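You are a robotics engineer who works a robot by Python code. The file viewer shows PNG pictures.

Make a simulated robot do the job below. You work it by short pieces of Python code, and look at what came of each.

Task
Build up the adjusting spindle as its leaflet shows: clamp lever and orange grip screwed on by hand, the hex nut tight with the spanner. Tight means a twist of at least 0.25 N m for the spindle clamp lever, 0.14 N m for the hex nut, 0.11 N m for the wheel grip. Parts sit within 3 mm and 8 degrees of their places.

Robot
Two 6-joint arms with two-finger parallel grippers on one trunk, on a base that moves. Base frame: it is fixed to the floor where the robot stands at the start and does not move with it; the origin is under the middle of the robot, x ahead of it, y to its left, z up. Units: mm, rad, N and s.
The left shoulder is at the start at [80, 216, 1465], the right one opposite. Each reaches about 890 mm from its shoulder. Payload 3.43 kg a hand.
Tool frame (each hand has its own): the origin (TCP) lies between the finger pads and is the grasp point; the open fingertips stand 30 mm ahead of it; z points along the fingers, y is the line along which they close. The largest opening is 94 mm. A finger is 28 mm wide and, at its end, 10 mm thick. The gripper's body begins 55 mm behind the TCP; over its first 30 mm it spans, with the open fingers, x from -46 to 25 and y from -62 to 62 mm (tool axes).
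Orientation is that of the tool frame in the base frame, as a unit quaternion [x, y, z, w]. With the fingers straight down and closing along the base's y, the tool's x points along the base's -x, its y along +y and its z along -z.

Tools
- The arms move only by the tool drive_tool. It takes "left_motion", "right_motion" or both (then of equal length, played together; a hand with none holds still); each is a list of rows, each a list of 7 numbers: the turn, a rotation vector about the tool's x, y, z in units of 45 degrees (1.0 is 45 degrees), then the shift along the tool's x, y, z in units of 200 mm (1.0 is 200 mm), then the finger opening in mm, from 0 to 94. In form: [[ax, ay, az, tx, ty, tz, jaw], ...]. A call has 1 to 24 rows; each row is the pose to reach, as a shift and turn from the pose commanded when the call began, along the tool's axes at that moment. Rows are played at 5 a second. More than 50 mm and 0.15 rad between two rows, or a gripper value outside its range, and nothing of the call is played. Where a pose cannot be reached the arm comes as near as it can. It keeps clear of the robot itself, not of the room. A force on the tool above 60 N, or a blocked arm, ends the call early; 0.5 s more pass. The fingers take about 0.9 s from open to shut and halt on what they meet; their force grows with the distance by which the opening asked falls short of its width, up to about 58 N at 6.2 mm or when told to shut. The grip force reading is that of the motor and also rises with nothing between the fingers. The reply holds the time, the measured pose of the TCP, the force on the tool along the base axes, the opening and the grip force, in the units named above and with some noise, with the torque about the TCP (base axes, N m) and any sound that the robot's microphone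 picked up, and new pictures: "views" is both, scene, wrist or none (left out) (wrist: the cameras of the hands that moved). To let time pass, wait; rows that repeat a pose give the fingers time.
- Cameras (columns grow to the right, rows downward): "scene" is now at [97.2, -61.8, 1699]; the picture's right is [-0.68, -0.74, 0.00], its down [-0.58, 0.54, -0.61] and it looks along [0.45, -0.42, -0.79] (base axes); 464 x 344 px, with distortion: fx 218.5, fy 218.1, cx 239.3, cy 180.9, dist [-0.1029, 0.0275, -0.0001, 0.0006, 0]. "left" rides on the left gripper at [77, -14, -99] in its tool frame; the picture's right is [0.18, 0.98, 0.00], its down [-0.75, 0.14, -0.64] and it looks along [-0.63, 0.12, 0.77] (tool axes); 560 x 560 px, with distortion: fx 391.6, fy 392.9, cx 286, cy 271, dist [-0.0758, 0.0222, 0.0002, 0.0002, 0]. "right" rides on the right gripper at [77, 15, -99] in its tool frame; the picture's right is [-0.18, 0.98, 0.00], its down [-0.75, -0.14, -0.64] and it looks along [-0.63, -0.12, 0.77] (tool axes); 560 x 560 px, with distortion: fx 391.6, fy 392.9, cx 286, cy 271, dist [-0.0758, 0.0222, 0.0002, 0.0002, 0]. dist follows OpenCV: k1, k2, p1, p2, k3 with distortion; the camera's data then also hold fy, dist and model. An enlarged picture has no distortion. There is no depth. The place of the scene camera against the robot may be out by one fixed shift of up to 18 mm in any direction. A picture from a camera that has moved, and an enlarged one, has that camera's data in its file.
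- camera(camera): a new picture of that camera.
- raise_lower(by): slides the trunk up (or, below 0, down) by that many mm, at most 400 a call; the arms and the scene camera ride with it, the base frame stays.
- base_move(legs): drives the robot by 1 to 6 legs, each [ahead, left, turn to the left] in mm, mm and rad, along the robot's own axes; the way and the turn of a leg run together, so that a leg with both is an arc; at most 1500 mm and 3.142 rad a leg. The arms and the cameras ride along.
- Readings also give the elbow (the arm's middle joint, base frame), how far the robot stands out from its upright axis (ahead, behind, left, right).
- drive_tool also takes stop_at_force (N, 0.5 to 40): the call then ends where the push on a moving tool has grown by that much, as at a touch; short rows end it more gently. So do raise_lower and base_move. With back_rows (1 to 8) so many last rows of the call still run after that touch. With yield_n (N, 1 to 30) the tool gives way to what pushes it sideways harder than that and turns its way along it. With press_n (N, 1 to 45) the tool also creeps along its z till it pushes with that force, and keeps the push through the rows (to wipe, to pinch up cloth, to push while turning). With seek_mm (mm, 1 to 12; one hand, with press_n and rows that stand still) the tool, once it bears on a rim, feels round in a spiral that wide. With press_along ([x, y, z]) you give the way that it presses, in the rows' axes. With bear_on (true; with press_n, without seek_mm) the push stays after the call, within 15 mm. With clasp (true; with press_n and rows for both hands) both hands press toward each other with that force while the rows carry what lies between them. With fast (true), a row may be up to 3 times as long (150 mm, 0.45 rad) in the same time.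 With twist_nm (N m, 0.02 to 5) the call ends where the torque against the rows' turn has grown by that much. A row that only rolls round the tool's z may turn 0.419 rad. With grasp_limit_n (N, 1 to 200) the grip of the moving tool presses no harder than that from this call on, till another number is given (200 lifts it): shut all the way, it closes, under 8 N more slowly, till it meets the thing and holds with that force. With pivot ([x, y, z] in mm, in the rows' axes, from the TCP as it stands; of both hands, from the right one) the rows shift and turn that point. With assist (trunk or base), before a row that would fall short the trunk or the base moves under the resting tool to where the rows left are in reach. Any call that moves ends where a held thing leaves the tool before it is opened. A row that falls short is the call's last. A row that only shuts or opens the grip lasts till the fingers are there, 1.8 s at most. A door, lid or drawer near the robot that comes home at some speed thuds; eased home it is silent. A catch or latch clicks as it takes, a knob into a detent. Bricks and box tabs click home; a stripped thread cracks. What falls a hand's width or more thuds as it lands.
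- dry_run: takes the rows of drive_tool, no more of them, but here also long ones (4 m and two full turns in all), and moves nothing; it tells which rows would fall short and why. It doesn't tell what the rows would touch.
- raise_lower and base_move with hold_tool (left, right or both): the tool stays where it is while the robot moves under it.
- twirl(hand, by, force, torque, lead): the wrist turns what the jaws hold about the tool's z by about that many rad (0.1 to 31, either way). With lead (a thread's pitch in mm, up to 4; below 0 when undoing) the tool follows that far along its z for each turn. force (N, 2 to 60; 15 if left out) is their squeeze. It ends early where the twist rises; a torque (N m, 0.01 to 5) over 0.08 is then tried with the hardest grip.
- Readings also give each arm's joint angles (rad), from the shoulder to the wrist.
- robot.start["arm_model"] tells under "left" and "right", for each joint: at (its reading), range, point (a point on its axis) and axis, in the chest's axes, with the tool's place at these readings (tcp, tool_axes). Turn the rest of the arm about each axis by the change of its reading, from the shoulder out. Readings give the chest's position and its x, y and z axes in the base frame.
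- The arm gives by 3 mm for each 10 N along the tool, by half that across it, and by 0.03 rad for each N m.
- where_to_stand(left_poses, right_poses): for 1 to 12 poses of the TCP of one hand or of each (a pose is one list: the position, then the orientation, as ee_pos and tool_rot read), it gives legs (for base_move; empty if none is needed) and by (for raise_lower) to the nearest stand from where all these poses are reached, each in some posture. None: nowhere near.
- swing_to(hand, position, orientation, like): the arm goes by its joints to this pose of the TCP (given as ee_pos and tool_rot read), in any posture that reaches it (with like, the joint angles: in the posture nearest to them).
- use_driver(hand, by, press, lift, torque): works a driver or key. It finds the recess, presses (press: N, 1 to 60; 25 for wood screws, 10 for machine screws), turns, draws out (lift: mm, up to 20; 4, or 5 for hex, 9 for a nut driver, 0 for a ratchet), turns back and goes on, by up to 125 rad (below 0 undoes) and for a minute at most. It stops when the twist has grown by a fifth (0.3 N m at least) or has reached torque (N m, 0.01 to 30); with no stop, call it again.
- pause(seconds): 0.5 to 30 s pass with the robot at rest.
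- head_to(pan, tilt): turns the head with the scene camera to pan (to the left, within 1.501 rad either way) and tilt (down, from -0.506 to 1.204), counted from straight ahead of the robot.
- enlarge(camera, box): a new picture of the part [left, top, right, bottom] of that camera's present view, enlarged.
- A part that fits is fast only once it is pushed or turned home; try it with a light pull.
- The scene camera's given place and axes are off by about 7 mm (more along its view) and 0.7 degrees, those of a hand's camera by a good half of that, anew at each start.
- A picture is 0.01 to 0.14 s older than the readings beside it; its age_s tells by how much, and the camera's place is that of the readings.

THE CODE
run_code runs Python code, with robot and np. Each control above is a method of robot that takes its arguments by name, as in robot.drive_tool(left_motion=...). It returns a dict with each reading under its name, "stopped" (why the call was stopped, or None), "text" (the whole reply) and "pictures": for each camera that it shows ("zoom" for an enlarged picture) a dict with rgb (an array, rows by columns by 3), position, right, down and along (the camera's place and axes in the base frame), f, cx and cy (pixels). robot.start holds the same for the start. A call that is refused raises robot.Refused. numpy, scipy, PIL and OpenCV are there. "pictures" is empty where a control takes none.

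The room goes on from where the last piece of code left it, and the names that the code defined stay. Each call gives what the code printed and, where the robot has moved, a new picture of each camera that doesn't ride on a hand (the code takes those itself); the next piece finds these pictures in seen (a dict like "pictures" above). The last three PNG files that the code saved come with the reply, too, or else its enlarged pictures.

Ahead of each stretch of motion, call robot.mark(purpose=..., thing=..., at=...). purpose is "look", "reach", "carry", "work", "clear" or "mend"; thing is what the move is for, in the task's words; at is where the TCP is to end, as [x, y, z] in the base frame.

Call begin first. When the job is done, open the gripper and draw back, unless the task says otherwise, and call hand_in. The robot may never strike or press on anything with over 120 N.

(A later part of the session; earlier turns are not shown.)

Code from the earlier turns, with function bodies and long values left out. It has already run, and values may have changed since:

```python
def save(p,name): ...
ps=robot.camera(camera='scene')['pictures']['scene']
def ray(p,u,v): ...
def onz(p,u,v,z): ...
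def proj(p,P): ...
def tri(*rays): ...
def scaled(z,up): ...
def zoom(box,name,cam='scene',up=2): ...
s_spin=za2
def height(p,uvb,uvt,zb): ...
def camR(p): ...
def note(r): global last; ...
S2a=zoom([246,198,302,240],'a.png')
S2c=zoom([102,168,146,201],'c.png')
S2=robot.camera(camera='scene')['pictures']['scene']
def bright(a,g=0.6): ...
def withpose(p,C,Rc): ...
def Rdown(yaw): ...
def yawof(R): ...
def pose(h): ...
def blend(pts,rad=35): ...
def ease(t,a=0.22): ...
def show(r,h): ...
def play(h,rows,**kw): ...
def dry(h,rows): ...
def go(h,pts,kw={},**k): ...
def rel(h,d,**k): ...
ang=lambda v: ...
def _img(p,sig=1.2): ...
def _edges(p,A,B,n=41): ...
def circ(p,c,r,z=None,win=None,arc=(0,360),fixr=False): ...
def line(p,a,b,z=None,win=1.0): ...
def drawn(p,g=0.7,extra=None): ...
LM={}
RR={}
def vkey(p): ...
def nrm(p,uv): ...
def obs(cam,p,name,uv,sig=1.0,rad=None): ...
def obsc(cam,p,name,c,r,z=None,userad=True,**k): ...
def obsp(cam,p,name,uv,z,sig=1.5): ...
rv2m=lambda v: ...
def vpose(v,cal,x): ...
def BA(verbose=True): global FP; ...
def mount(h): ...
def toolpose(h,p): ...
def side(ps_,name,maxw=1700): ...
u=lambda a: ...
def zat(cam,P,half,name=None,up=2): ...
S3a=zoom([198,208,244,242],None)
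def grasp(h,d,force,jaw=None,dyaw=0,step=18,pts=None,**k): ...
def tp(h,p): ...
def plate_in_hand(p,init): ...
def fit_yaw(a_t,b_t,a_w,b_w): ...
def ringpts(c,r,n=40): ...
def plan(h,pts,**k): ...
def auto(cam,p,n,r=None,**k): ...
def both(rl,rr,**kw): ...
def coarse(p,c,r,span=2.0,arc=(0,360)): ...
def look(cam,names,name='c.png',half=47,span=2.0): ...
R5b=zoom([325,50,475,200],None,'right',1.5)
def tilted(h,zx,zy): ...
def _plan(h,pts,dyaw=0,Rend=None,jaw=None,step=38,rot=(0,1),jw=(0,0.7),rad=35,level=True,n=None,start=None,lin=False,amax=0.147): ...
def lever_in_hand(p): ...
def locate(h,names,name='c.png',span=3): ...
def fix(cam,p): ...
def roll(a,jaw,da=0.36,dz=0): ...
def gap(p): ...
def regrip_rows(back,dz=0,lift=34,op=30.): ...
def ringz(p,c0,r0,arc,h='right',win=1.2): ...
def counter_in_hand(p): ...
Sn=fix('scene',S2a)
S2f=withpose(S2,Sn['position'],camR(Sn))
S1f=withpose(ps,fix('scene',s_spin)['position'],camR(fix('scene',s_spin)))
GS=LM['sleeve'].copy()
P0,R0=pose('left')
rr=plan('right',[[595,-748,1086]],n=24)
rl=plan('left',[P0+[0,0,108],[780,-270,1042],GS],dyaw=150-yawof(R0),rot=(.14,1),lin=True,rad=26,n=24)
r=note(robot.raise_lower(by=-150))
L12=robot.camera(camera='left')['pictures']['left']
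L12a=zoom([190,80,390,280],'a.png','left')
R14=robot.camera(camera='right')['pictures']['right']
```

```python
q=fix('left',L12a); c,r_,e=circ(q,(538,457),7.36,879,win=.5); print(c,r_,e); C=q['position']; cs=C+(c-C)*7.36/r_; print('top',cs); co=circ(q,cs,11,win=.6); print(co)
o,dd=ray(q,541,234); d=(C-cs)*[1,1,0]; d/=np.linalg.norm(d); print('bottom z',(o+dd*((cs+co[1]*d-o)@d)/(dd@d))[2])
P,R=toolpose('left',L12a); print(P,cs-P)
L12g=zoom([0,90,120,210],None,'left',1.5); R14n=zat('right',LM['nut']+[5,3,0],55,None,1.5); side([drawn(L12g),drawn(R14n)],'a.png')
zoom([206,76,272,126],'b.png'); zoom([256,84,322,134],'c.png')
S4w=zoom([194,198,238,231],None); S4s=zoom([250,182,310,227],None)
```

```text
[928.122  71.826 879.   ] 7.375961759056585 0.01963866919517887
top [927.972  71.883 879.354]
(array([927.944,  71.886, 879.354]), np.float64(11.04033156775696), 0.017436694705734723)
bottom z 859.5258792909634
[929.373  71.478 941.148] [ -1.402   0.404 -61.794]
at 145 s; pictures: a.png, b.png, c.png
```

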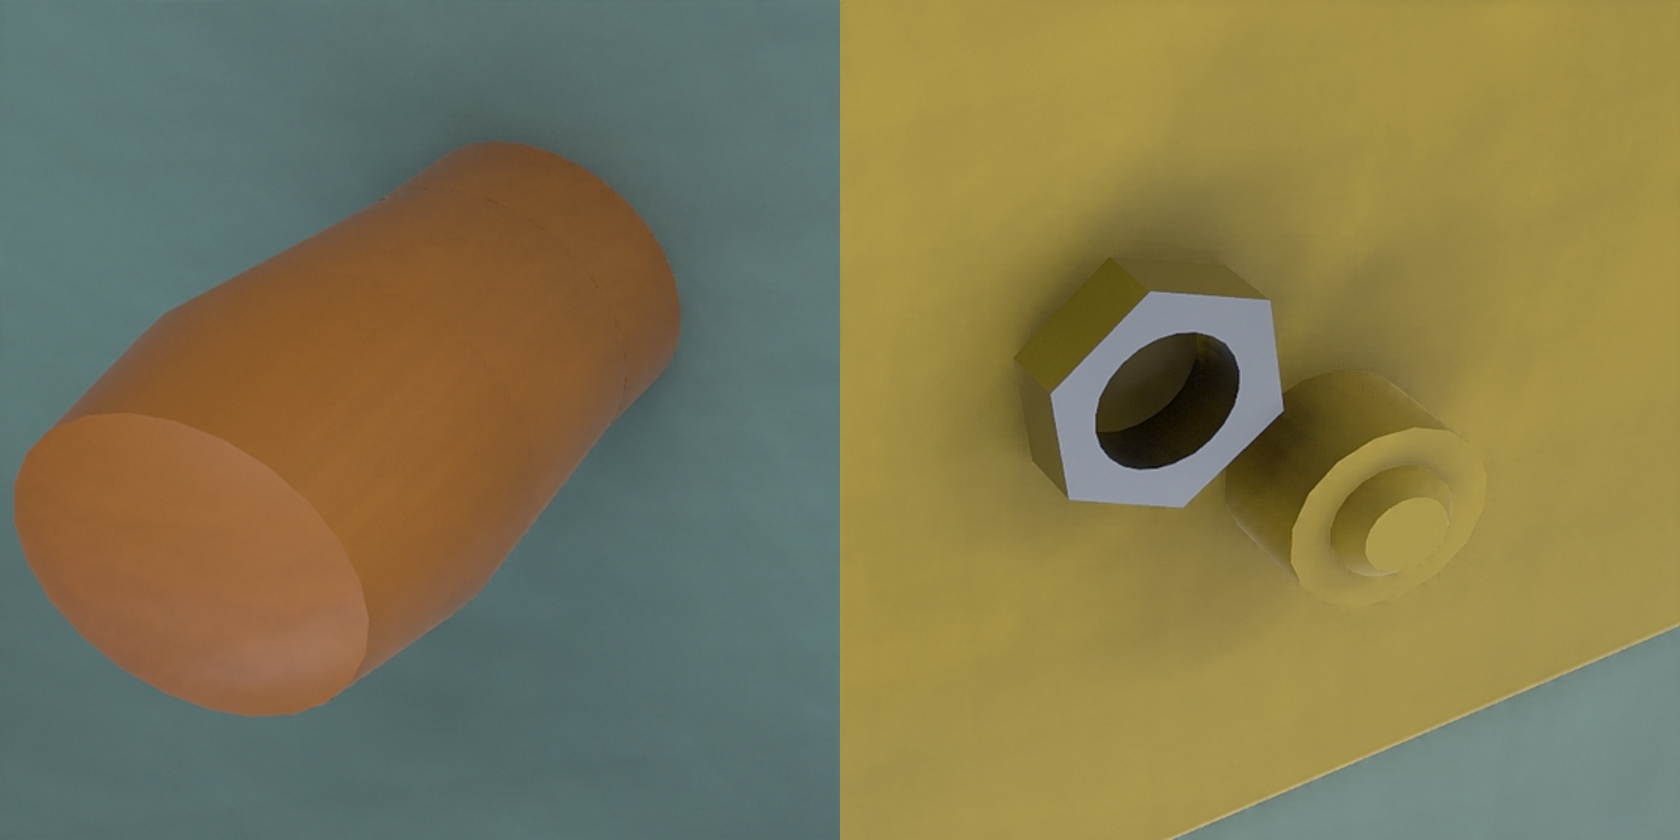

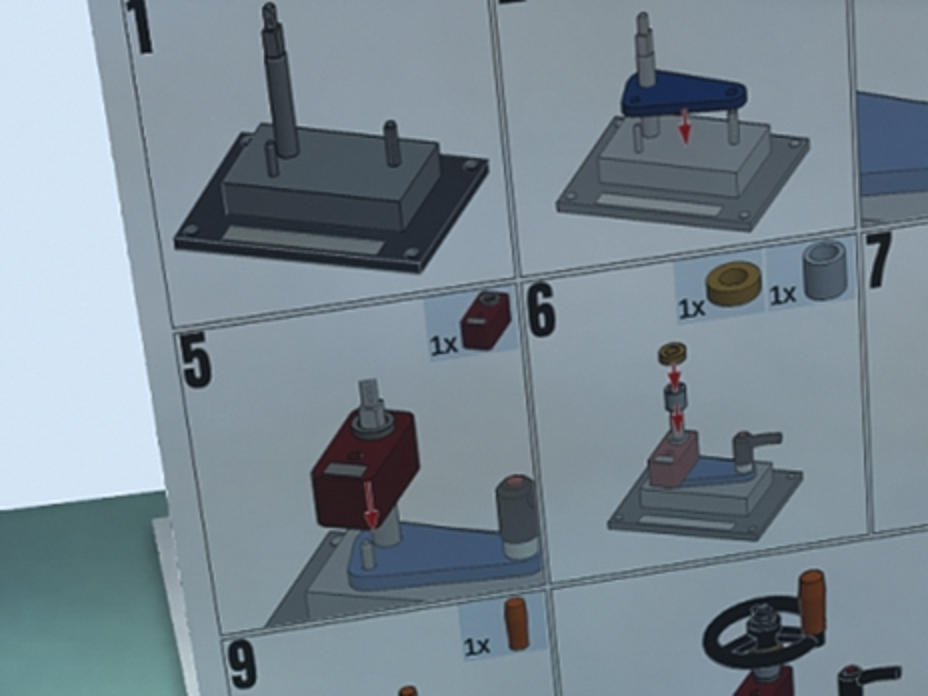

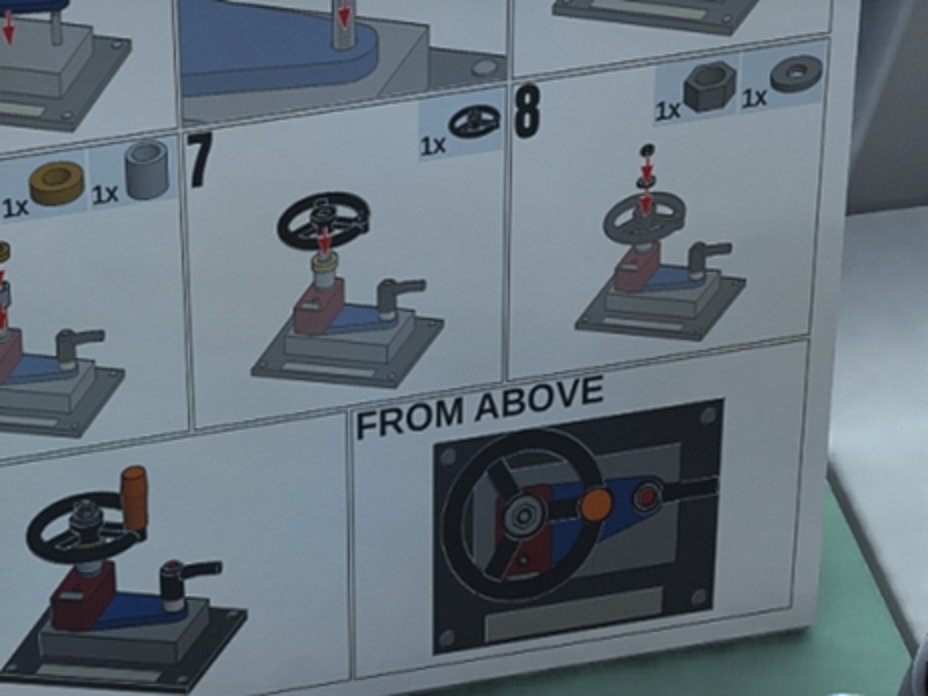

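```python
obsp('right',R14n,'nut',(1167-840,401),870,2); obsp('right',R14n,'peg1',(1407-840,535),876,2)
obsc('left',L12g,'grip',(195,566),9.3,906,win=1.0,userad=False)
NUTC=[(1150,291),(1270,299),(1284,410),(1183,508),(1069,499),(1050,394)]
r=grasp('left',[-1.4,0.4,-46.4],30,jaw=34)
L13a=zoom([190,120,390,320],'a.png','left',1.5)
q=tp('left',L13a); HS=ringz(L13a,coarse(q,[0,0,15.4],7.36,2),7.36,(0,360),'left',.4)
assert 19<r['left_width']<23
robot.mark(purpose='carry',thing='grey sleeve',at=[530.7,-522.6,965.])
r=note(robot.raise_lower(by=150)); show(r,'left')
```

```text
grip [882.068 -16.703 906.   ] r 9.32 e 0.026
5 rows: every row is in reach
t 147.8 stop: None | P [930.9  71.6 894.5] [929.8  71.9 894.4] yaw 149.66 zax [0.005 0.003] F [0.1, 0.2, -0.4] M [-0.03, -0.02, 0.02] w 21.0 g 28.6 q [0.714, 0.874, 0.0, 0.642, -0.002, -1.51, -0.822] chest [177.3, -270.8, 1357.7]
   left joints allow a turn about the tool's z of : [2.094, -3.84]
   ring r 7.36 [ 0.746 -0.054 14.45 ] e 0.019
t 150.2 stop: None | P [ 929.4   72.  1043.6] [ 928.8   72.3 1043.9] yaw 149.67 zax [0.005 0.003] F [0.0, 0.5, 0.0] M [-0.01, 0.0, 0.03] w 21.0 g 28.2 q [0.716, 0.873, 0.0, 0.642, 0.0, -1.508, -0.822] chest [177.2, -270.1, 1507.1]
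at 150 s; pictures: scene, a.png
```

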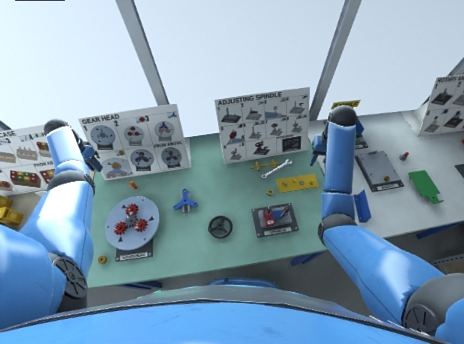

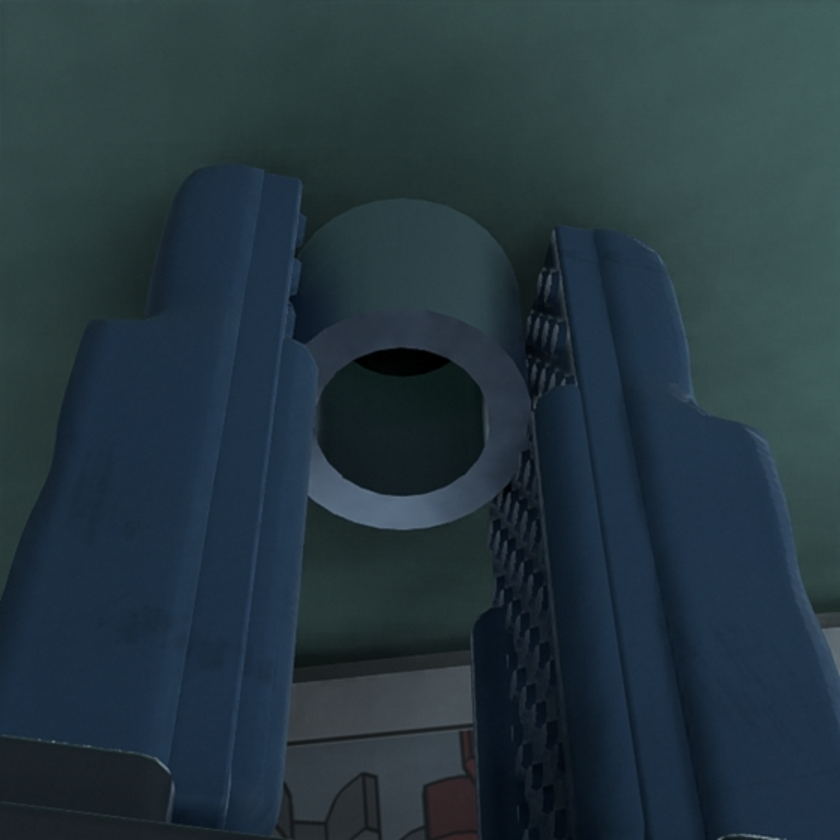

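```python
T=LM['tip']-Rdown(150)@HS; T[2]=1046
r=go('left',[[790,-290,1044],T],rad=250,step=40)
L14=robot.camera(camera='left')['pictures']['left']; save(L14,'b.png'); L14a=zoom([190,120,390,320],None,'left',1.5)
HS=ringz(L14a,HS,7.36,(0,360),'left',.4)
P,R=locate('left',['rivFR','rivFL','rivNR','rivNL','labFL','labFR'],'a.png')
print(LM['tip']-(P+R@np.r_[HS[:2],34.5]))
```

```text
24 rows: every row is in reach
t 155.2 stop: None | P [ 534.9 -525.6 1043.8] [ 534.2 -525.9 1044.6] yaw 149.69 zax [0.005 0.003] F [-0.4, -0.9, -0.6] M [0.05, -0.01, -0.01] w 21.0 g 28.3 q [-0.714, 0.326, 0.0, 1.59, -0.007, -1.916, 0.606] chest [176.9, -270.4, 1507.1]
   left joints allow a turn about the tool's z of : [3.491, -2.269]
   ring r 7.36 [ 0.891 -0.089 14.146] e 0.018
   rivFR r 4.46 e 0.032 moved [-3.8  8.4]
   rivFL r 4.47 e 0.031 moved [ 0.1 10. ]
   rivNR r 4.47 e 0.025 moved [-3.2  6.9]
rivNL out of view
labFL out of view
   labFR moved [-1.5  8.4]
located [ 532.89 -525.85 1044.74] yaw 149.67 [0.005 0.004] res [0.7 0.8 0.4 0.1]
[ -1.436   2.638 -21.914]
at 155 s; pictures: scene, b.png, a.png
```

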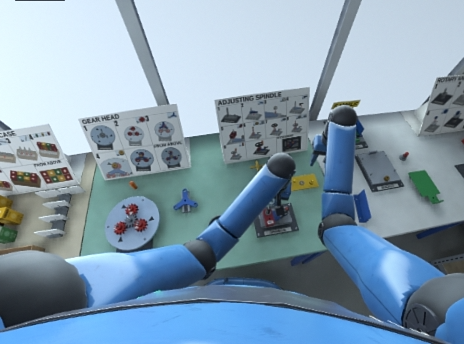

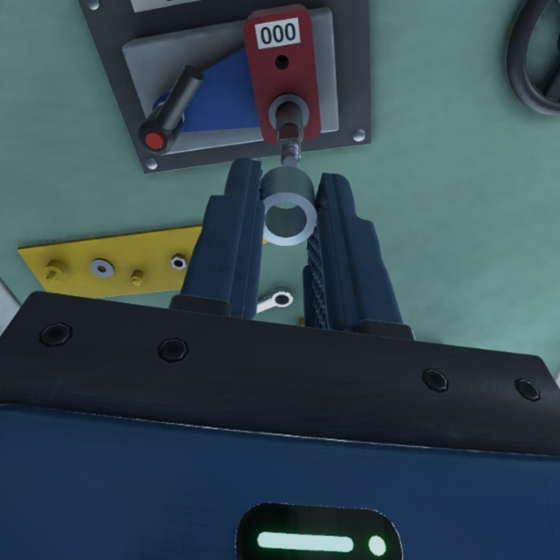

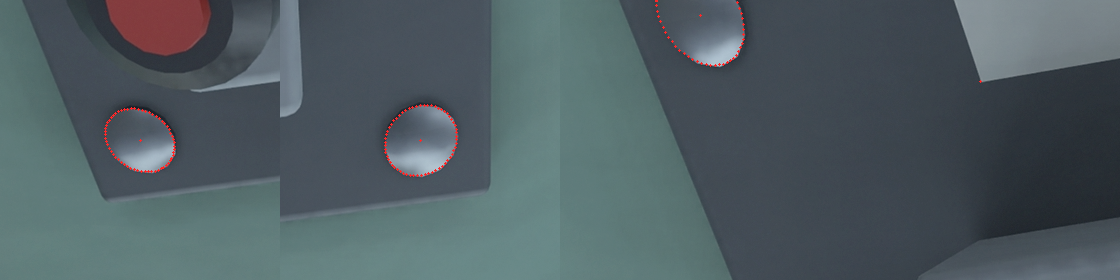

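```python
r=rel('left',[[-1.45,2.65,-10],[-1.45,2.65,-83.5]],step=6,rad=8,kw=dict(stop_at_force=7))
L15a=zoom([150,80,430,360],'a.png','left',1.5)
```

```text
18 rows: every row is in reach
t 159.5 stop: None | P [ 532.9 -521.8  964.4] [ 532.3 -522.   964. ] yaw 149.66 zax [ 0.003 -0.   ] F [-1.5, 0.3, 5.4] M [0.01, 0.11, -0.01] w 21.0 g 27.7 q [-0.712, 0.291, 0.0, 1.386, -0.003, -1.677, 0.604] chest [177.6, -269.6, 1507.6]
   left joints allow a turn about the tool's z of : [3.491, -2.269]
at 160 s; pictures: scene, a.png
```

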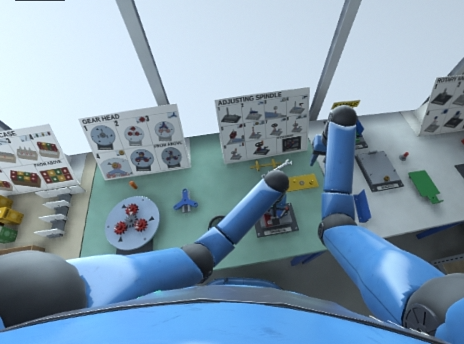

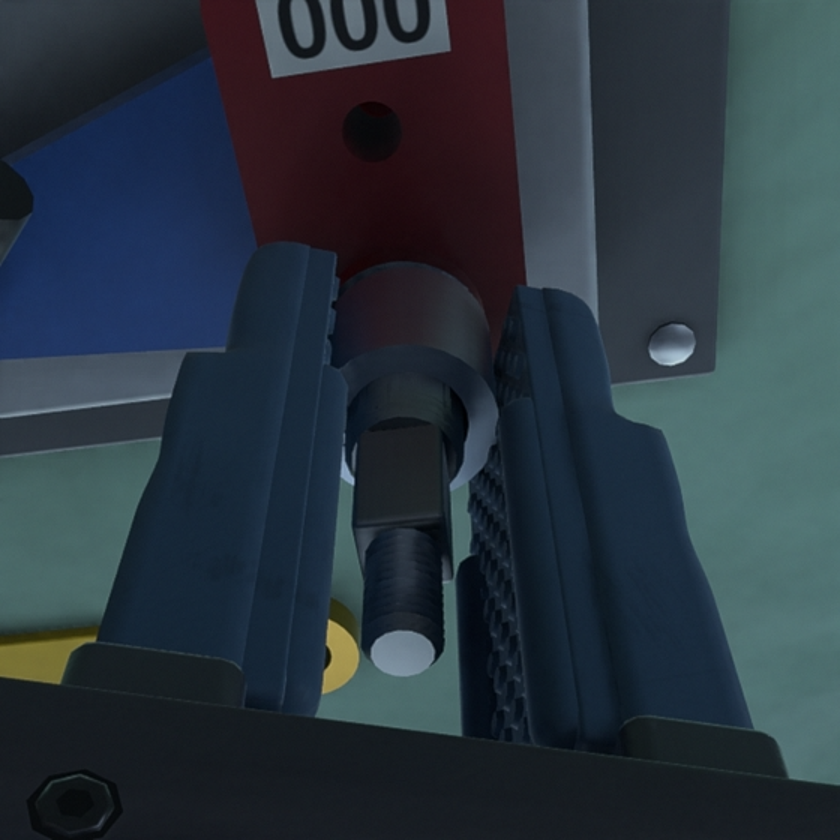

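```python
Sw=fix('scene',S3a); WH=onz(Sw,450.5,360,878); WB=onz(Sw,241,430,874); print(WH,WB,ang(WB-WH))
GW=WH.copy(); GW[2]=945; GR=LM['ring'].copy(); GR[2]=932
robot.mark(purpose='clear',thing='grey sleeve',at=[532.,-522.,1035.])
play('left',[[0,0,0,0,0,-1.5/200,36.]])
robot.mark(purpose='reach',thing='brass ring',at=[float(GR[0]),float(GR[1]),891.5])
P0,R0=pose('left'); P1,R1_=pose('right')
rl=plan('left',[P0+[0,0,85],GW+[-8,-45,70],GW],dyaw=86.6-yawof(R0),rot=(.25,1),jaw=44,rad=24,n=15)
assert all(abs(x[5]*200)>60 or np.hypot(x[3],x[4])*200<2 for x in rl)
rr=plan('right',[[615,-690,1030],GR+[0,0,60],GR],dyaw=215-yawof(R1_),rot=(0,.8),n=15,rad=45,start=tilted('right',.005,.001))
r=both(rl,rr)
L16=robot.camera(camera='left')['pictures']['left']; R15=robot.camera(camera='right')['pictures']['right']; side([L16,R15],'a.png')
L16a=zoom([150,0,430,280],'b.png','left')
```

```text
[ 564.959 -331.641  878.   ] [ 567.988 -287.629  874.   ] 86.06196804256776
t 160.3 stop: None | P [ 534.2 -522.5  962.9] [ 533.3 -522.4  963.5] yaw 149.64 zax [0.006 0.001] F [-0.4, 0.5, 0.0] M [0.01, -0.02, -0.02] w 35.6 g 0.1 q [-0.71, 0.29, 0.0, 1.389, -0.003, -1.677, 0.604] chest [176.7, -271.0, 1508.2]
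   left joints allow a turn about the tool's z of : [3.491, -2.269]
Traceback (most recent call last):
  File "code64", line 9, in <module>
    assert all(abs(x[5]*200)>60 or np.hypot(x[3],x[4])*200<2 for x in rl)
           ~~~^^^^^^^^^^^^^^^^^^^^^^^^^^^^^^^^^^^^^^^^^^^^^^^^^^^^^^^^^^^
AssertionError
at 160 s; pictures: scene
```

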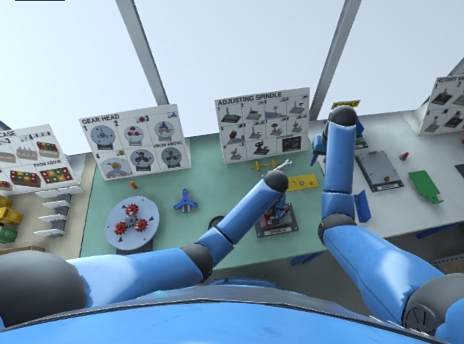

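```python
def clears(rows,up): return all(-x[5]*200>up or not(2<np.hypot(x[3],x[4])*200<70) for x in rows)
assert clears(rl,60)
r=both(rl,rr)
L16=robot.camera(camera='left')['pictures']['left']; R15=robot.camera(camera='right')['pictures']['right']; side([L16,R15],'a.png')
L16a=zoom([150,0,430,280],'b.png','left')
```

```text
24 right hand would fall short: row 6, 7, 8, 9, 10, 11, 12, 13, 14, 15, 16, 17, 18, 19, 20, 21, 22, 23, 24 (row 6: joint 5 at its end (1 is at the shoulder); short by 5.0 mm and 0.0 rad; no clear posture reaches the last pose from here; it does with the base -100.0 mm ahead and 0.0 to the left; it does with the tool turned by [0.14, -0.506, 0.0] rad about the base axes; with assist the robot looks for a place from which the rows are in reach)
Traceback (most recent call last):
  File "code65", line 4, in <module>
    r=both(rl,rr)
  File "code30", line 7, in both
    t=robot.dry_run(left_motion=rl,right_motion=rr)['text']; print(n,t); assert t.startswith('every')
                                                                                ~~~~~~~~~~~~^^^^^^^^^
AssertionError
at 160 s; pictures: scene
```

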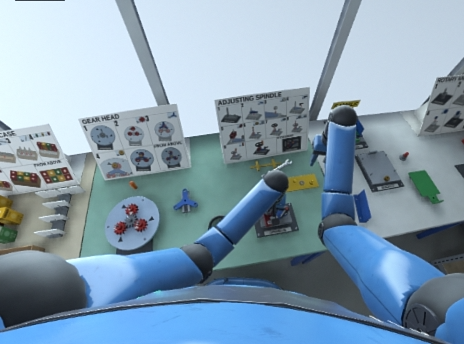

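```python
rl=plan('left',[P0+[0,0,85],GW+[-8,-45,70],GW],dyaw=86.3-yawof(R0),rot=(.25,1),jaw=44,rad=24,n=15); assert clears(rl,60)
rr=plan('right',[[615,-690,1030],GR+[0,0,60],GR],dyaw=215-yawof(R1_),rot=(0,.8),n=15,rad=45,start=tilted('right',.005,.001))
r=both(rl,rr)
L16=robot.camera(camera='left')['pictures']['left']; R15=robot.camera(camera='right')['pictures']['right']; side([L16,R15],'a.png')
L16a=zoom([150,0,430,280],'b.png','left')
```

```text
15 every row is in reach
t 163.8 stop: None | P [ 564.6 -332.7  943.7] [ 563.7 -332.1  944.2] yaw 86.24 zax [0.002 0.003] F [0.0, 0.7, -0.1] M [0.02, 0.0, 0.02] w 44.8 g 0.2 q [-0.367, -0.101, 0.0, 1.806, -0.003, -1.705, -0.848] chest [176.6, -271.1, 1508.2]
   left joints allow a turn about the tool's z of : [2.094, -3.84]
   right joints allow a turn about the tool's z of : [3.665, -2.094]
t 163.8 stop: None | P [ 633.8 -588.2  930.9] [ 634.  -588.   930.8] yaw -144.90 zax [0.001 0.005] F [0.0, 0.1, 0.6] M [0.0, -0.02, 0.0] w 44.7 g 0.1 q [-0.236, 0.367, 0.0, 1.175, 0.005, -1.539, -0.796] chest [176.6, -271.1, 1508.2]
   left joints allow a turn about the tool's z of : [2.094, -3.84]
   right joints allow a turn about the tool's z of : [3.665, -2.094]
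at 164 s; pictures: scene, a.png, b.png
```

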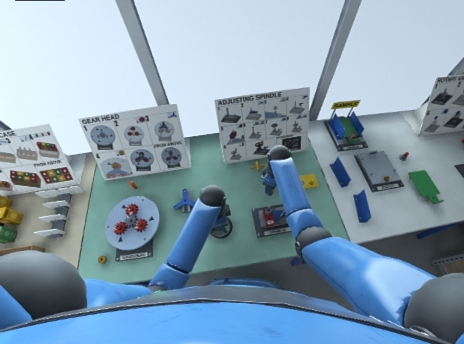

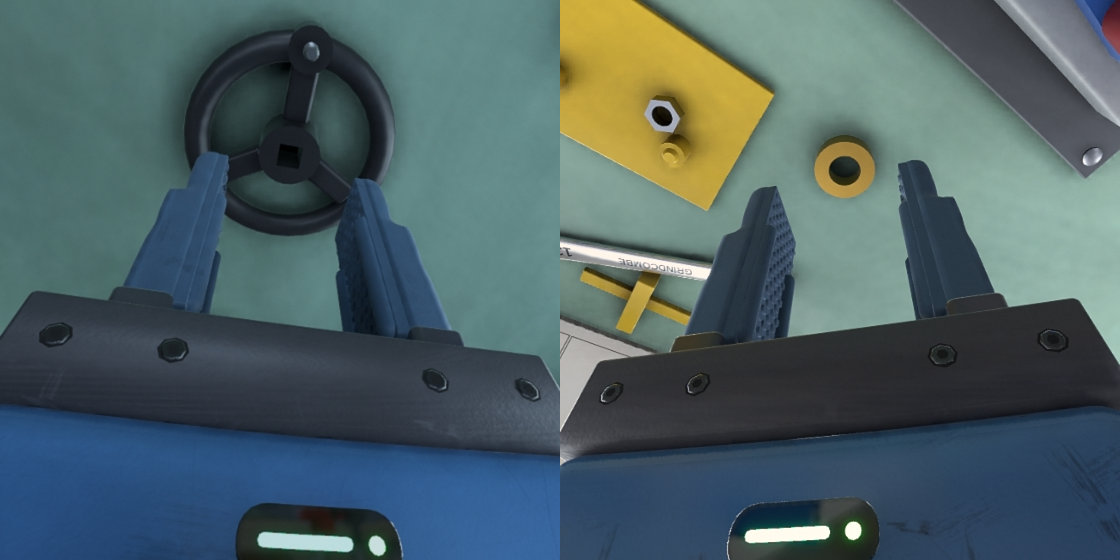

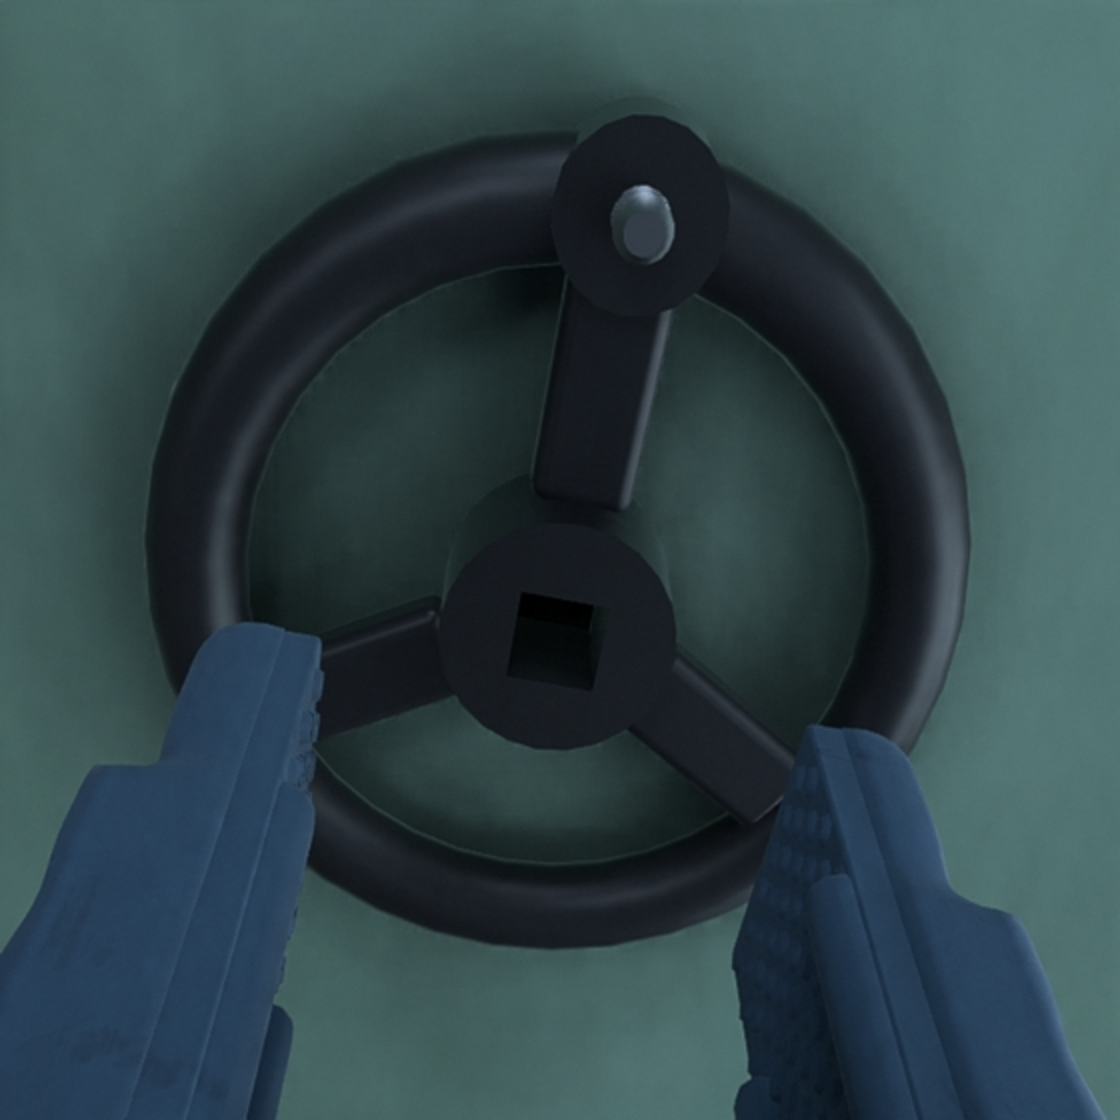

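```python
RR['nut']=4.2; RR['peg1']=2.4
look('right',['ring','rivFR','nut','peg1'],'b.png',span=2.5)
R15n=zat('right',LM['nut']+[5,3,0],55,None,1.5); R15s=zoom([0,210,160,370],'c.png','right',1.5)
BA(['ring','nut','peg1','grip'])
P,R=toolpose('right',R15n); d=LM['ring']-P; d[2]=891.3-P[2]; print(d)
r=grasp('right',d,30,jaw=38)
R16a=zoom([190,120,390,320],'a.png','right',1.5)
q=tp('right',R16a); HS=ringz(R16a,coarse(q,[0,0,23.6],7.36,2),7.36,(0,360),'right',.4)
```

```text
ring r 7.39 e 0.013 moved [10. 11.]
rivFR out of view
   nut r 4.30 e 0.012 moved [17.2 16.8]
   peg1 r 2.40 e 0.016 moved [17.8 16.3]
cost 45.1 n 139 bad [] fing max 1.7 FP [13.728  0.748]
left mount [  74.501  -13.372 -101.504] rot [-5.819 -3.926 -2.101] sd [0.195 0.217 0.442] [1.274 1.134 0.826]
right mount [  77.953   16.146 -103.848] rot [-4.468 -1.705  5.726] sd [0.248 0.249 0.461] [1.488 1.427 0.958]
  nut [ 641.12 -668.46  870.04] sd [0.3 0.4 0.6] r 4.20
  grip [885.89 -19.5  907.4 ] sd [0.8 0.8 1.2] r 9.32
  ring [ 634.73 -587.41  867.24] sd [0.4 0.3 0.6] r 7.37
  peg1 [ 655.17 -661.33  876.24] sd [0.4 0.4 0.6] r 2.40
[  1.099   1.365 -39.413]
4 rows: every row is in reach
t 166.2 stop: None | P [ 636.  -584.5  891.7] [ 635.4 -585.1  891.7] yaw -145.00 zax [0.007 0.003] F [0.1, 0.1, -0.1] M [-0.03, -0.04, -0.01] w 26.9 g 27.6 q [-0.244, 0.394, 0.0, 1.005, 0.003, -1.395, -0.787] chest [176.5, -270.9, 1508.2]
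   right joints allow a turn about the tool's z of : [3.665, -2.094]
   ring r 7.36 [ 2.323  0.039 23.995] e 0.018
at 166 s; pictures: scene, b.png, c.png, a.png
```

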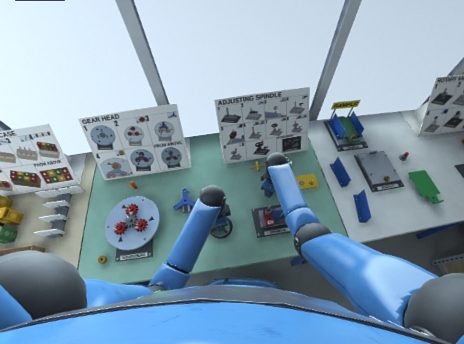

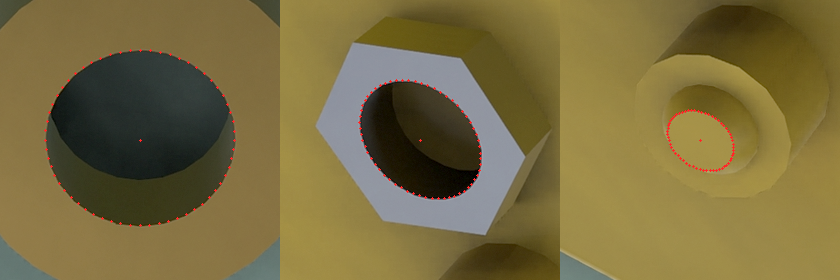

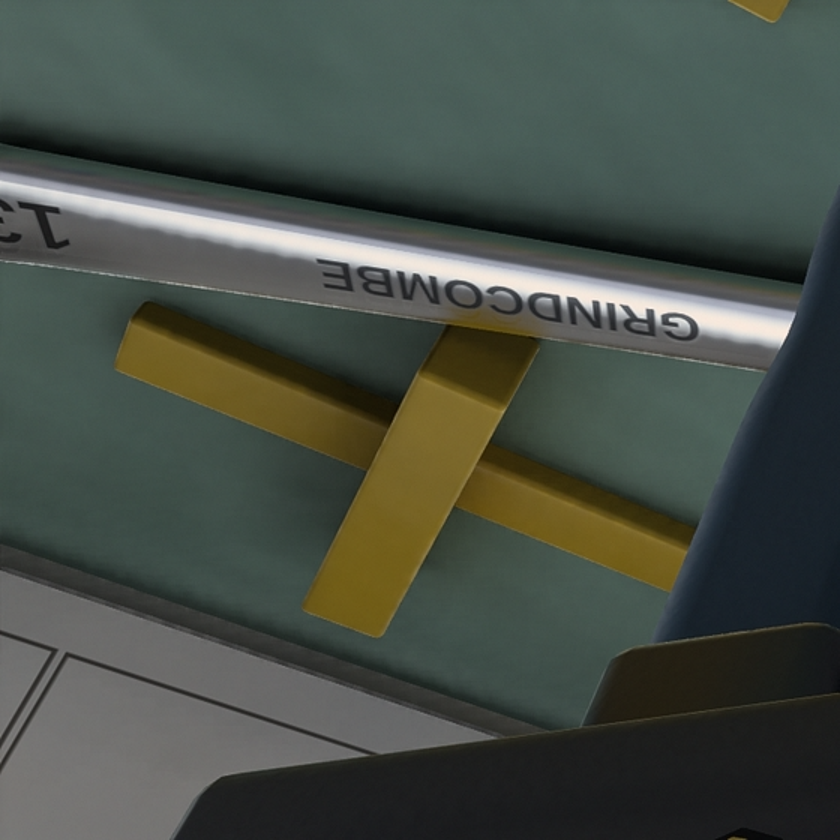

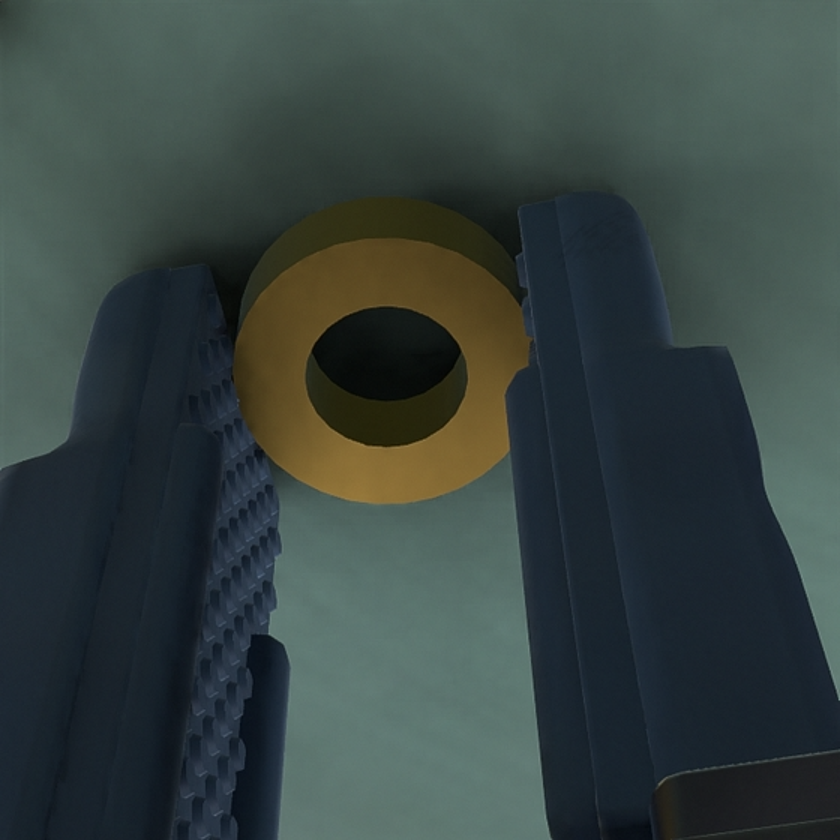

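```python
T=LM['tip']-Rdown(215)@HS; T[2]=1031
robot.mark(purpose='carry',thing='brass ring',at=[float(T[0]),float(T[1]),981.5])
P0,R0=pose('right')
r=go('right',[P0+[0,0,70],T+[62,-38,8],T+[0,0,8],T],rad=45,step=32)
R17=robot.camera(camera='right')['pictures']['right']; save(R17,'b.png'); R17a=zoom([190,120,390,320],None,'right',1.5)
HS=ringz(R17a,HS,7.36,(0,360),'right',.4)
P,R=locate('right',['rivFL','rivNL','labFL','rivFR'],'a.png')
print(LM['tip']-(P+R@np.r_[HS[:2],32]))
```

```text
10 rows: every row is in reach
t 168.6 stop: None | P [ 535.1 -522.3 1031. ] [ 534.3 -521.9 1031.1] yaw -144.98 zax [0.002 0.003] F [0.7, 0.6, -0.6] M [0.04, 0.01, -0.04] w 26.9 g 27.2 q [-0.361, 0.077, 0.0, 1.883, 0.003, -1.958, -0.67] chest [177.0, -271.1, 1508.2]
   right joints allow a turn about the tool's z of : [3.665, -2.269]
   ring r 7.36 [ 2.624  0.098 23.501] e 0.018
   rivFL r 4.29 e 0.040 moved [ -5.2 -23.2]
   rivNL r 4.44 e 0.028 moved [0.4 9.2]
   labFL moved [-0.5 12.2]
   rivFR r 4.44 e 0.027 moved [ 2.5 10.2]
located [ 532.64 -521.85 1031.29] yaw -144.93 [0.003 0.004] res [9.4 0.6 1.2 0.5]
[  0.258   0.505 -10.864]
at 169 s; pictures: scene, b.png, a.png
```

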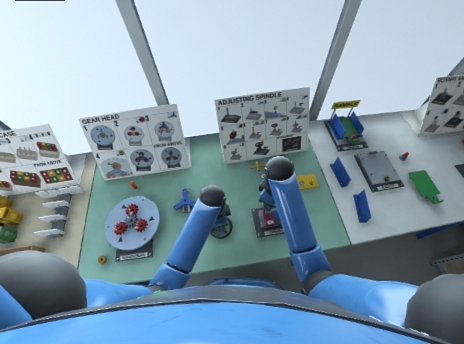

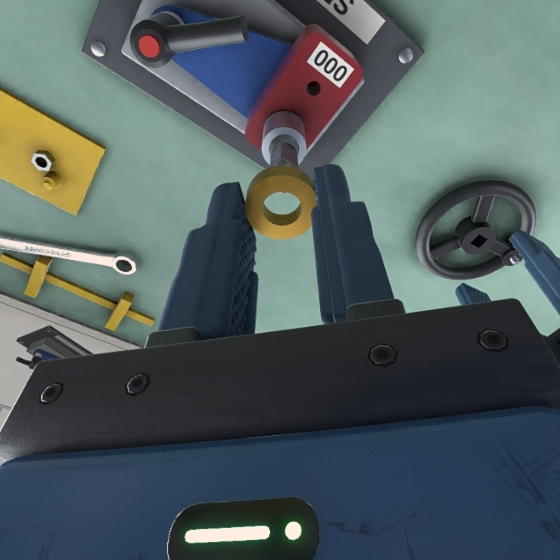

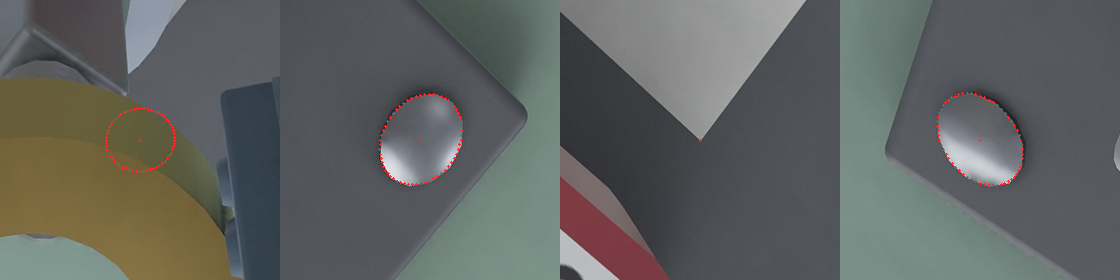

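```python
RR['nut']=4.3
P,R=locate('right',['rivNL','labFL','rivFR','nut'],None)
d=LM['tip']-(P+R@np.r_[2.45,.07,32]); print(d)
R17w=zoom([410,165,540,295],'b.png','right'); R17s=zoom([0,200,160,360],None,'right')
assert np.linalg.norm(d[:2])<1.5
r=rel('right',[[d[0],d[1],-6],[d[0],d[1],-52.5]],step=6,rad=8,kw=dict(stop_at_force=6))
R18a=zoom([170,100,410,340],'a.png','right',1.5)
```

```text
rivNL r 4.44 e 0.034 moved [ 2.  -0.8]
   labFL moved [-0.5 12.2]
   rivFR r 4.44 e 0.028 moved [ 2.5 10.2]
   nut r 4.30 e 0.026 moved [2.6 8.9]
located [ 532.65 -521.91 1030.83] yaw -144.98 [0.002 0.004] res [0.5 0.4 0.3 0.2]
[  0.107   0.489 -10.408]
12 rows: every row is in reach
t 171.8 stop: stopped in row 12 (right hand): the force on the tool changed by as much as was asked; the commanded pose now lies on the row's line, as far along as the tool got | P [ 532.9 -521.5  982.2] [ 532.7 -522.1  981.7] yaw -144.94 zax [0.003 0.003] F [-1.3, 0.3, 0.9] M [0.01, 0.05, 0.05] w 26.9 g 27.4 q [-0.363, 0.049, 0.0, 1.761, 0.003, -1.808, -0.668] chest [176.3, -270.8, 1508.2]
   right joints allow a turn about the tool's z of : [3.665, -2.269]
   stopped in row 12 (right hand) : the force on the tool changed by as much as was asked; the commanded pose now lies on the row's line, as far along as the tool got
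at 172 s; pictures: scene, b.png, a.png
```

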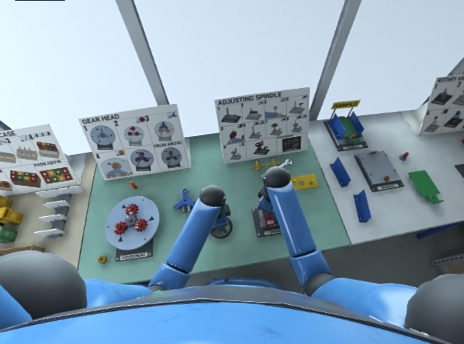

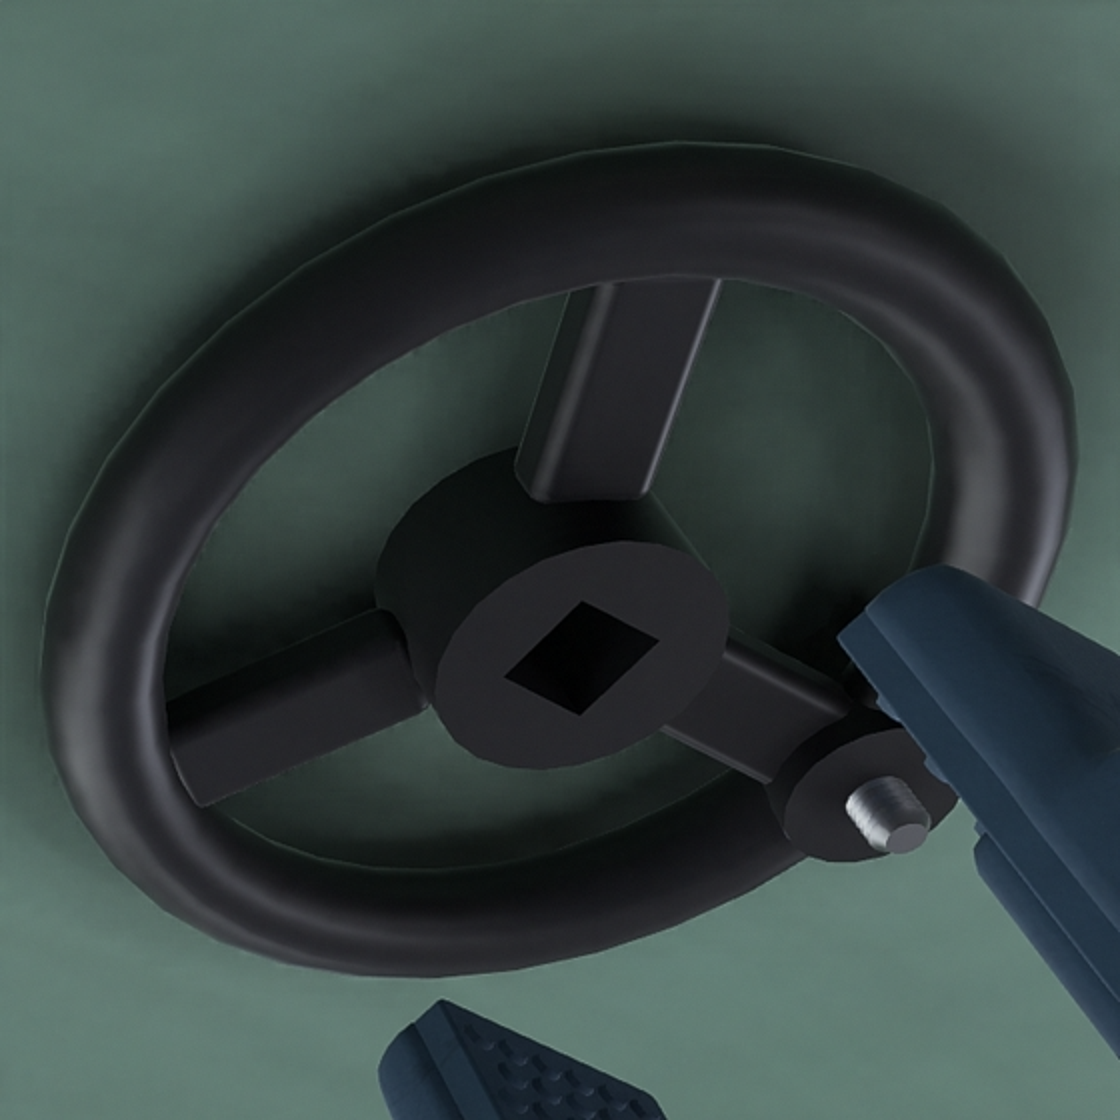

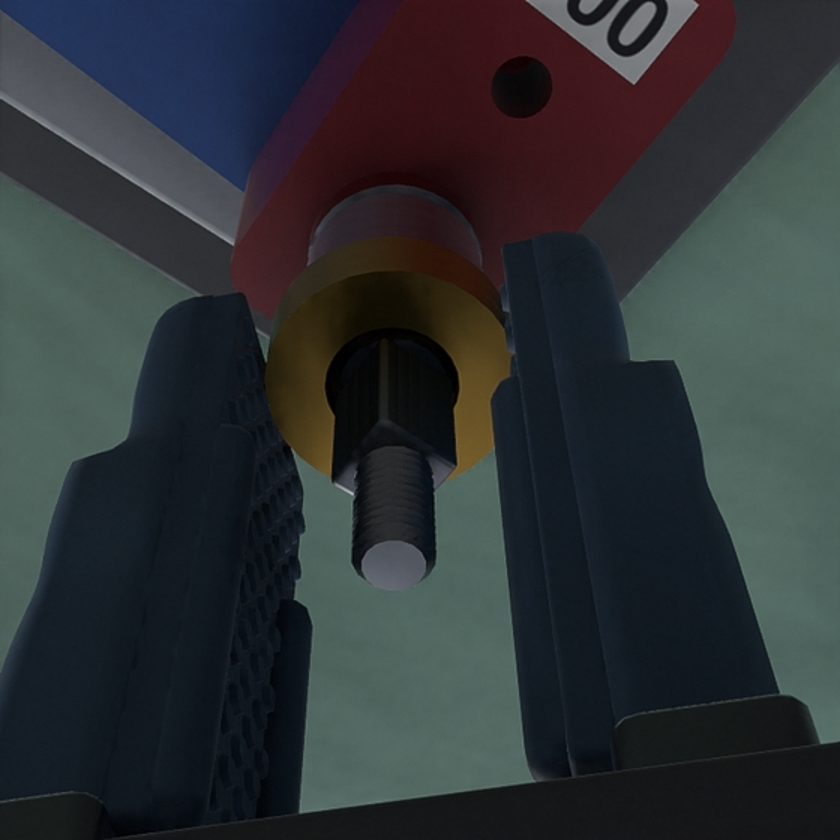

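```python
k17=vkey(R17w); qR=fix('right',R17w); qL=fix('left',L16a)
SQ=[]
for a,b in [((521,591),(659,640)),((606,602),(580,716)),((593,690),(504,677)),((507,677),(584,600))]:
    X,e=tri(ray(qL,*a),ray(qR,*b)); SQ.append(X); print(X,e[0])
SQ=np.array(SQ); print('centre',SQ.mean(0),[round(float(np.linalg.norm(SQ[i]-SQ[i-1])),2) for i in range(4)])
WS,e=tri(ray(qL,645,236),ray(qR,908,836)); print('stud',WS,e,ang(WS-SQ.mean(0)),np.linalg.norm((WS-SQ.mean(0))[:2]))
zt=877.6; hc,hr,e=circ(qR,(582,657),14,zt,win=.6); print(hc,hr,e)
def on_cyl(q,uv,c,r_):
    o,d=ray(q,*uv); a=d[:2]@d[:2]; b=2*d[:2]@(o-c)[:2]; cc=(o-c)[:2]@(o-c)[:2]-r_*r_; t=(-b-np.sqrt(b*b-4*a*cc))/(2*a); return o+t*d
print('spoke top',on_cyl(qR,(595,501),hc,hr),'hub bottom',on_cyl(qR,(450,472),hc,hr))
hl=circ(qL,(557,640),14,zt,win=.6); print(hl,on_cyl(qL,(580,502),hl[0],hl[1])); print('boss',circ(qL,(641,219),9,875,win=.6))
P,R=toolpose('left',L16a); print(P,yawof(R),R[:,2])
q=fix('right',R14n); N6=np.array([onz(q,uu-840,vv,LM['nut'][2]) for uu,vv in NUTC]); print([(round(ang(x-N6.mean(0)),1),round(float(np.linalg.norm(x-N6.mean(0))),2)) for x in N6],ang(LM['peg1']-LM['nut']),np.linalg.norm((LM['peg1']-LM['nut'])[:2]))
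q=fix('right',R5b); print('peg2',onz(q,654,230,876.2),'washer',circ(q,LM['washer'],11,win=.5),circ(q,LM['washer']-[0,0,3],4.29,win=.5,arc=(-30,50),fixr=True))
```

```text
[ 559.778 -325.191  876.507] 0.3162425557855771
[ 570.104 -325.515  876.265] 0.6602856319603191
[ 569.688 -336.295  876.59 ] 0.21704104871124966
[ 559.088 -335.745  876.823] 0.13542427047841898
centre [ 564.664 -330.687  876.546] [10.58, 10.33, 10.79, 10.62]
stud [ 567.565 -286.734  879.873] [0.030772256877397892, 0.030772256877109973] 86.22412947267009 44.048440506748975
[ 564.538 -331.778  877.6  ] 13.950491774960126 0.03514304277059299
spoke top [ 551.966 -337.826  870.576] hub bottom [ 559.173 -344.655  859.347]
(array([ 564.33 , -330.233,  877.6  ]), np.float64(13.961250820189507), 0.03684619546452517) [ 565.28  -316.305  870.26 ]
boss (array([ 567.154, -286.187,  875.   ]), np.float64(8.915397053717243), 0.03831583698814711)
[ 562.824 -331.465  944.743] 86.21151591016373 [ 0.002  0.002 -1.   ]
[(np.float64(165.6), 7.53), (np.float64(105.8), 7.52), (np.float64(45.4), 7.52), (np.float64(-14.6), 7.58), (np.float64(-74.6), 7.48), (np.float64(-134.5), 7.5)] 26.904398579214522 15.762138486781296
peg2 [ 643.805 -715.186  876.2  ] washer (array([ 624.383, -743.239,  866.254]), np.float64(11.057859770024654), 0.013259949159470708) (array([ 624.407, -743.209,  863.254]), np.float64(4.29), 0.012075680010180001)
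at 172 s; pictures: none, as the robot has not moved
```

```python
robot.mark(purpose='clear',thing='brass ring',at=[624.,-743.,932.])
play('right',[[0,0,0,0,0,0,40.]])
P1,R1_=pose('right'); GWs=LM['washer'].copy(); GWs[2]=932
rr=plan('right',[P1+[0,0,58],GWs+[-25,60,75],GWs],rad=18,step=36); print(np.array(rr)[:6,3:6]*200); assert clears(rr,42); assert dry('right',rr)
r=play('right',rr)
robot.mark(purpose='reach',thing='handwheel',at=[564.,-330.,901.])
r=grasp('left',[1.5,1.1,-43.4],45,jaw=36)
L17a=zoom([130,0,450,320],'a.png','left')
```

```text
t 172.5 stop: None | P [ 533.  -521.6  981.8] [ 532.8 -522.1  981.3] yaw -144.94 zax [0.003 0.003] F [0.3, -0.3, 0.8] M [-0.01, 0.04, -0.02] w 39.5 g 0.1 q [-0.363, 0.049, 0.0, 1.761, 0.003, -1.806, -0.67] chest [176.5, -270.9, 1508.2]
   left_mean force : [0.18, 0.1, -0.33]
   right_mean force : [0.09, 0.2, 0.7]
   right joints allow a turn about the tool's z of : [3.665, -2.269]
[[   0.       0.      -6.574]
 [   0.       0.     -26.297]
 [   1.831   -8.187  -54.646]
 [   9.298  -41.565  -50.114]
 [  16.749  -74.874  -43.795]
 [  24.2   -108.183  -37.476]]
12 rows: every row is in reach
t 175.4 stop: None | P [ 625.9 -742.   931.1] [ 626.1 -742.1  931.3] yaw -144.97 zax [0.002 0.004] F [0.3, -0.5, 0.0] M [0.01, 0.03, -0.03] w 39.5 g 0.0 q [0.061, 0.524, 0.0, 0.925, 0.003, -1.447, -1.094] chest [176.3, -270.8, 1508.2]
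   right joints allow a turn about the tool's z of : [4.014, -1.92]
5 rows: every row is in reach
t 177.3 stop: None | P [ 566.9 -330.3  901.9] [ 565.7 -330.2  902. ] yaw 86.25 zax [-0.001  0.003] F [-0.5, 0.0, 0.7] M [0.01, 0.01, 0.01] w 26.7 g 38.7 q [-0.354, -0.096, 0.0, 1.665, -0.002, -1.571, -0.859] chest [176.5, -270.9, 1508.2]
   left joints allow a turn about the tool's z of : [2.094, -3.84]
at 177 s; pictures: scene, a.png
```

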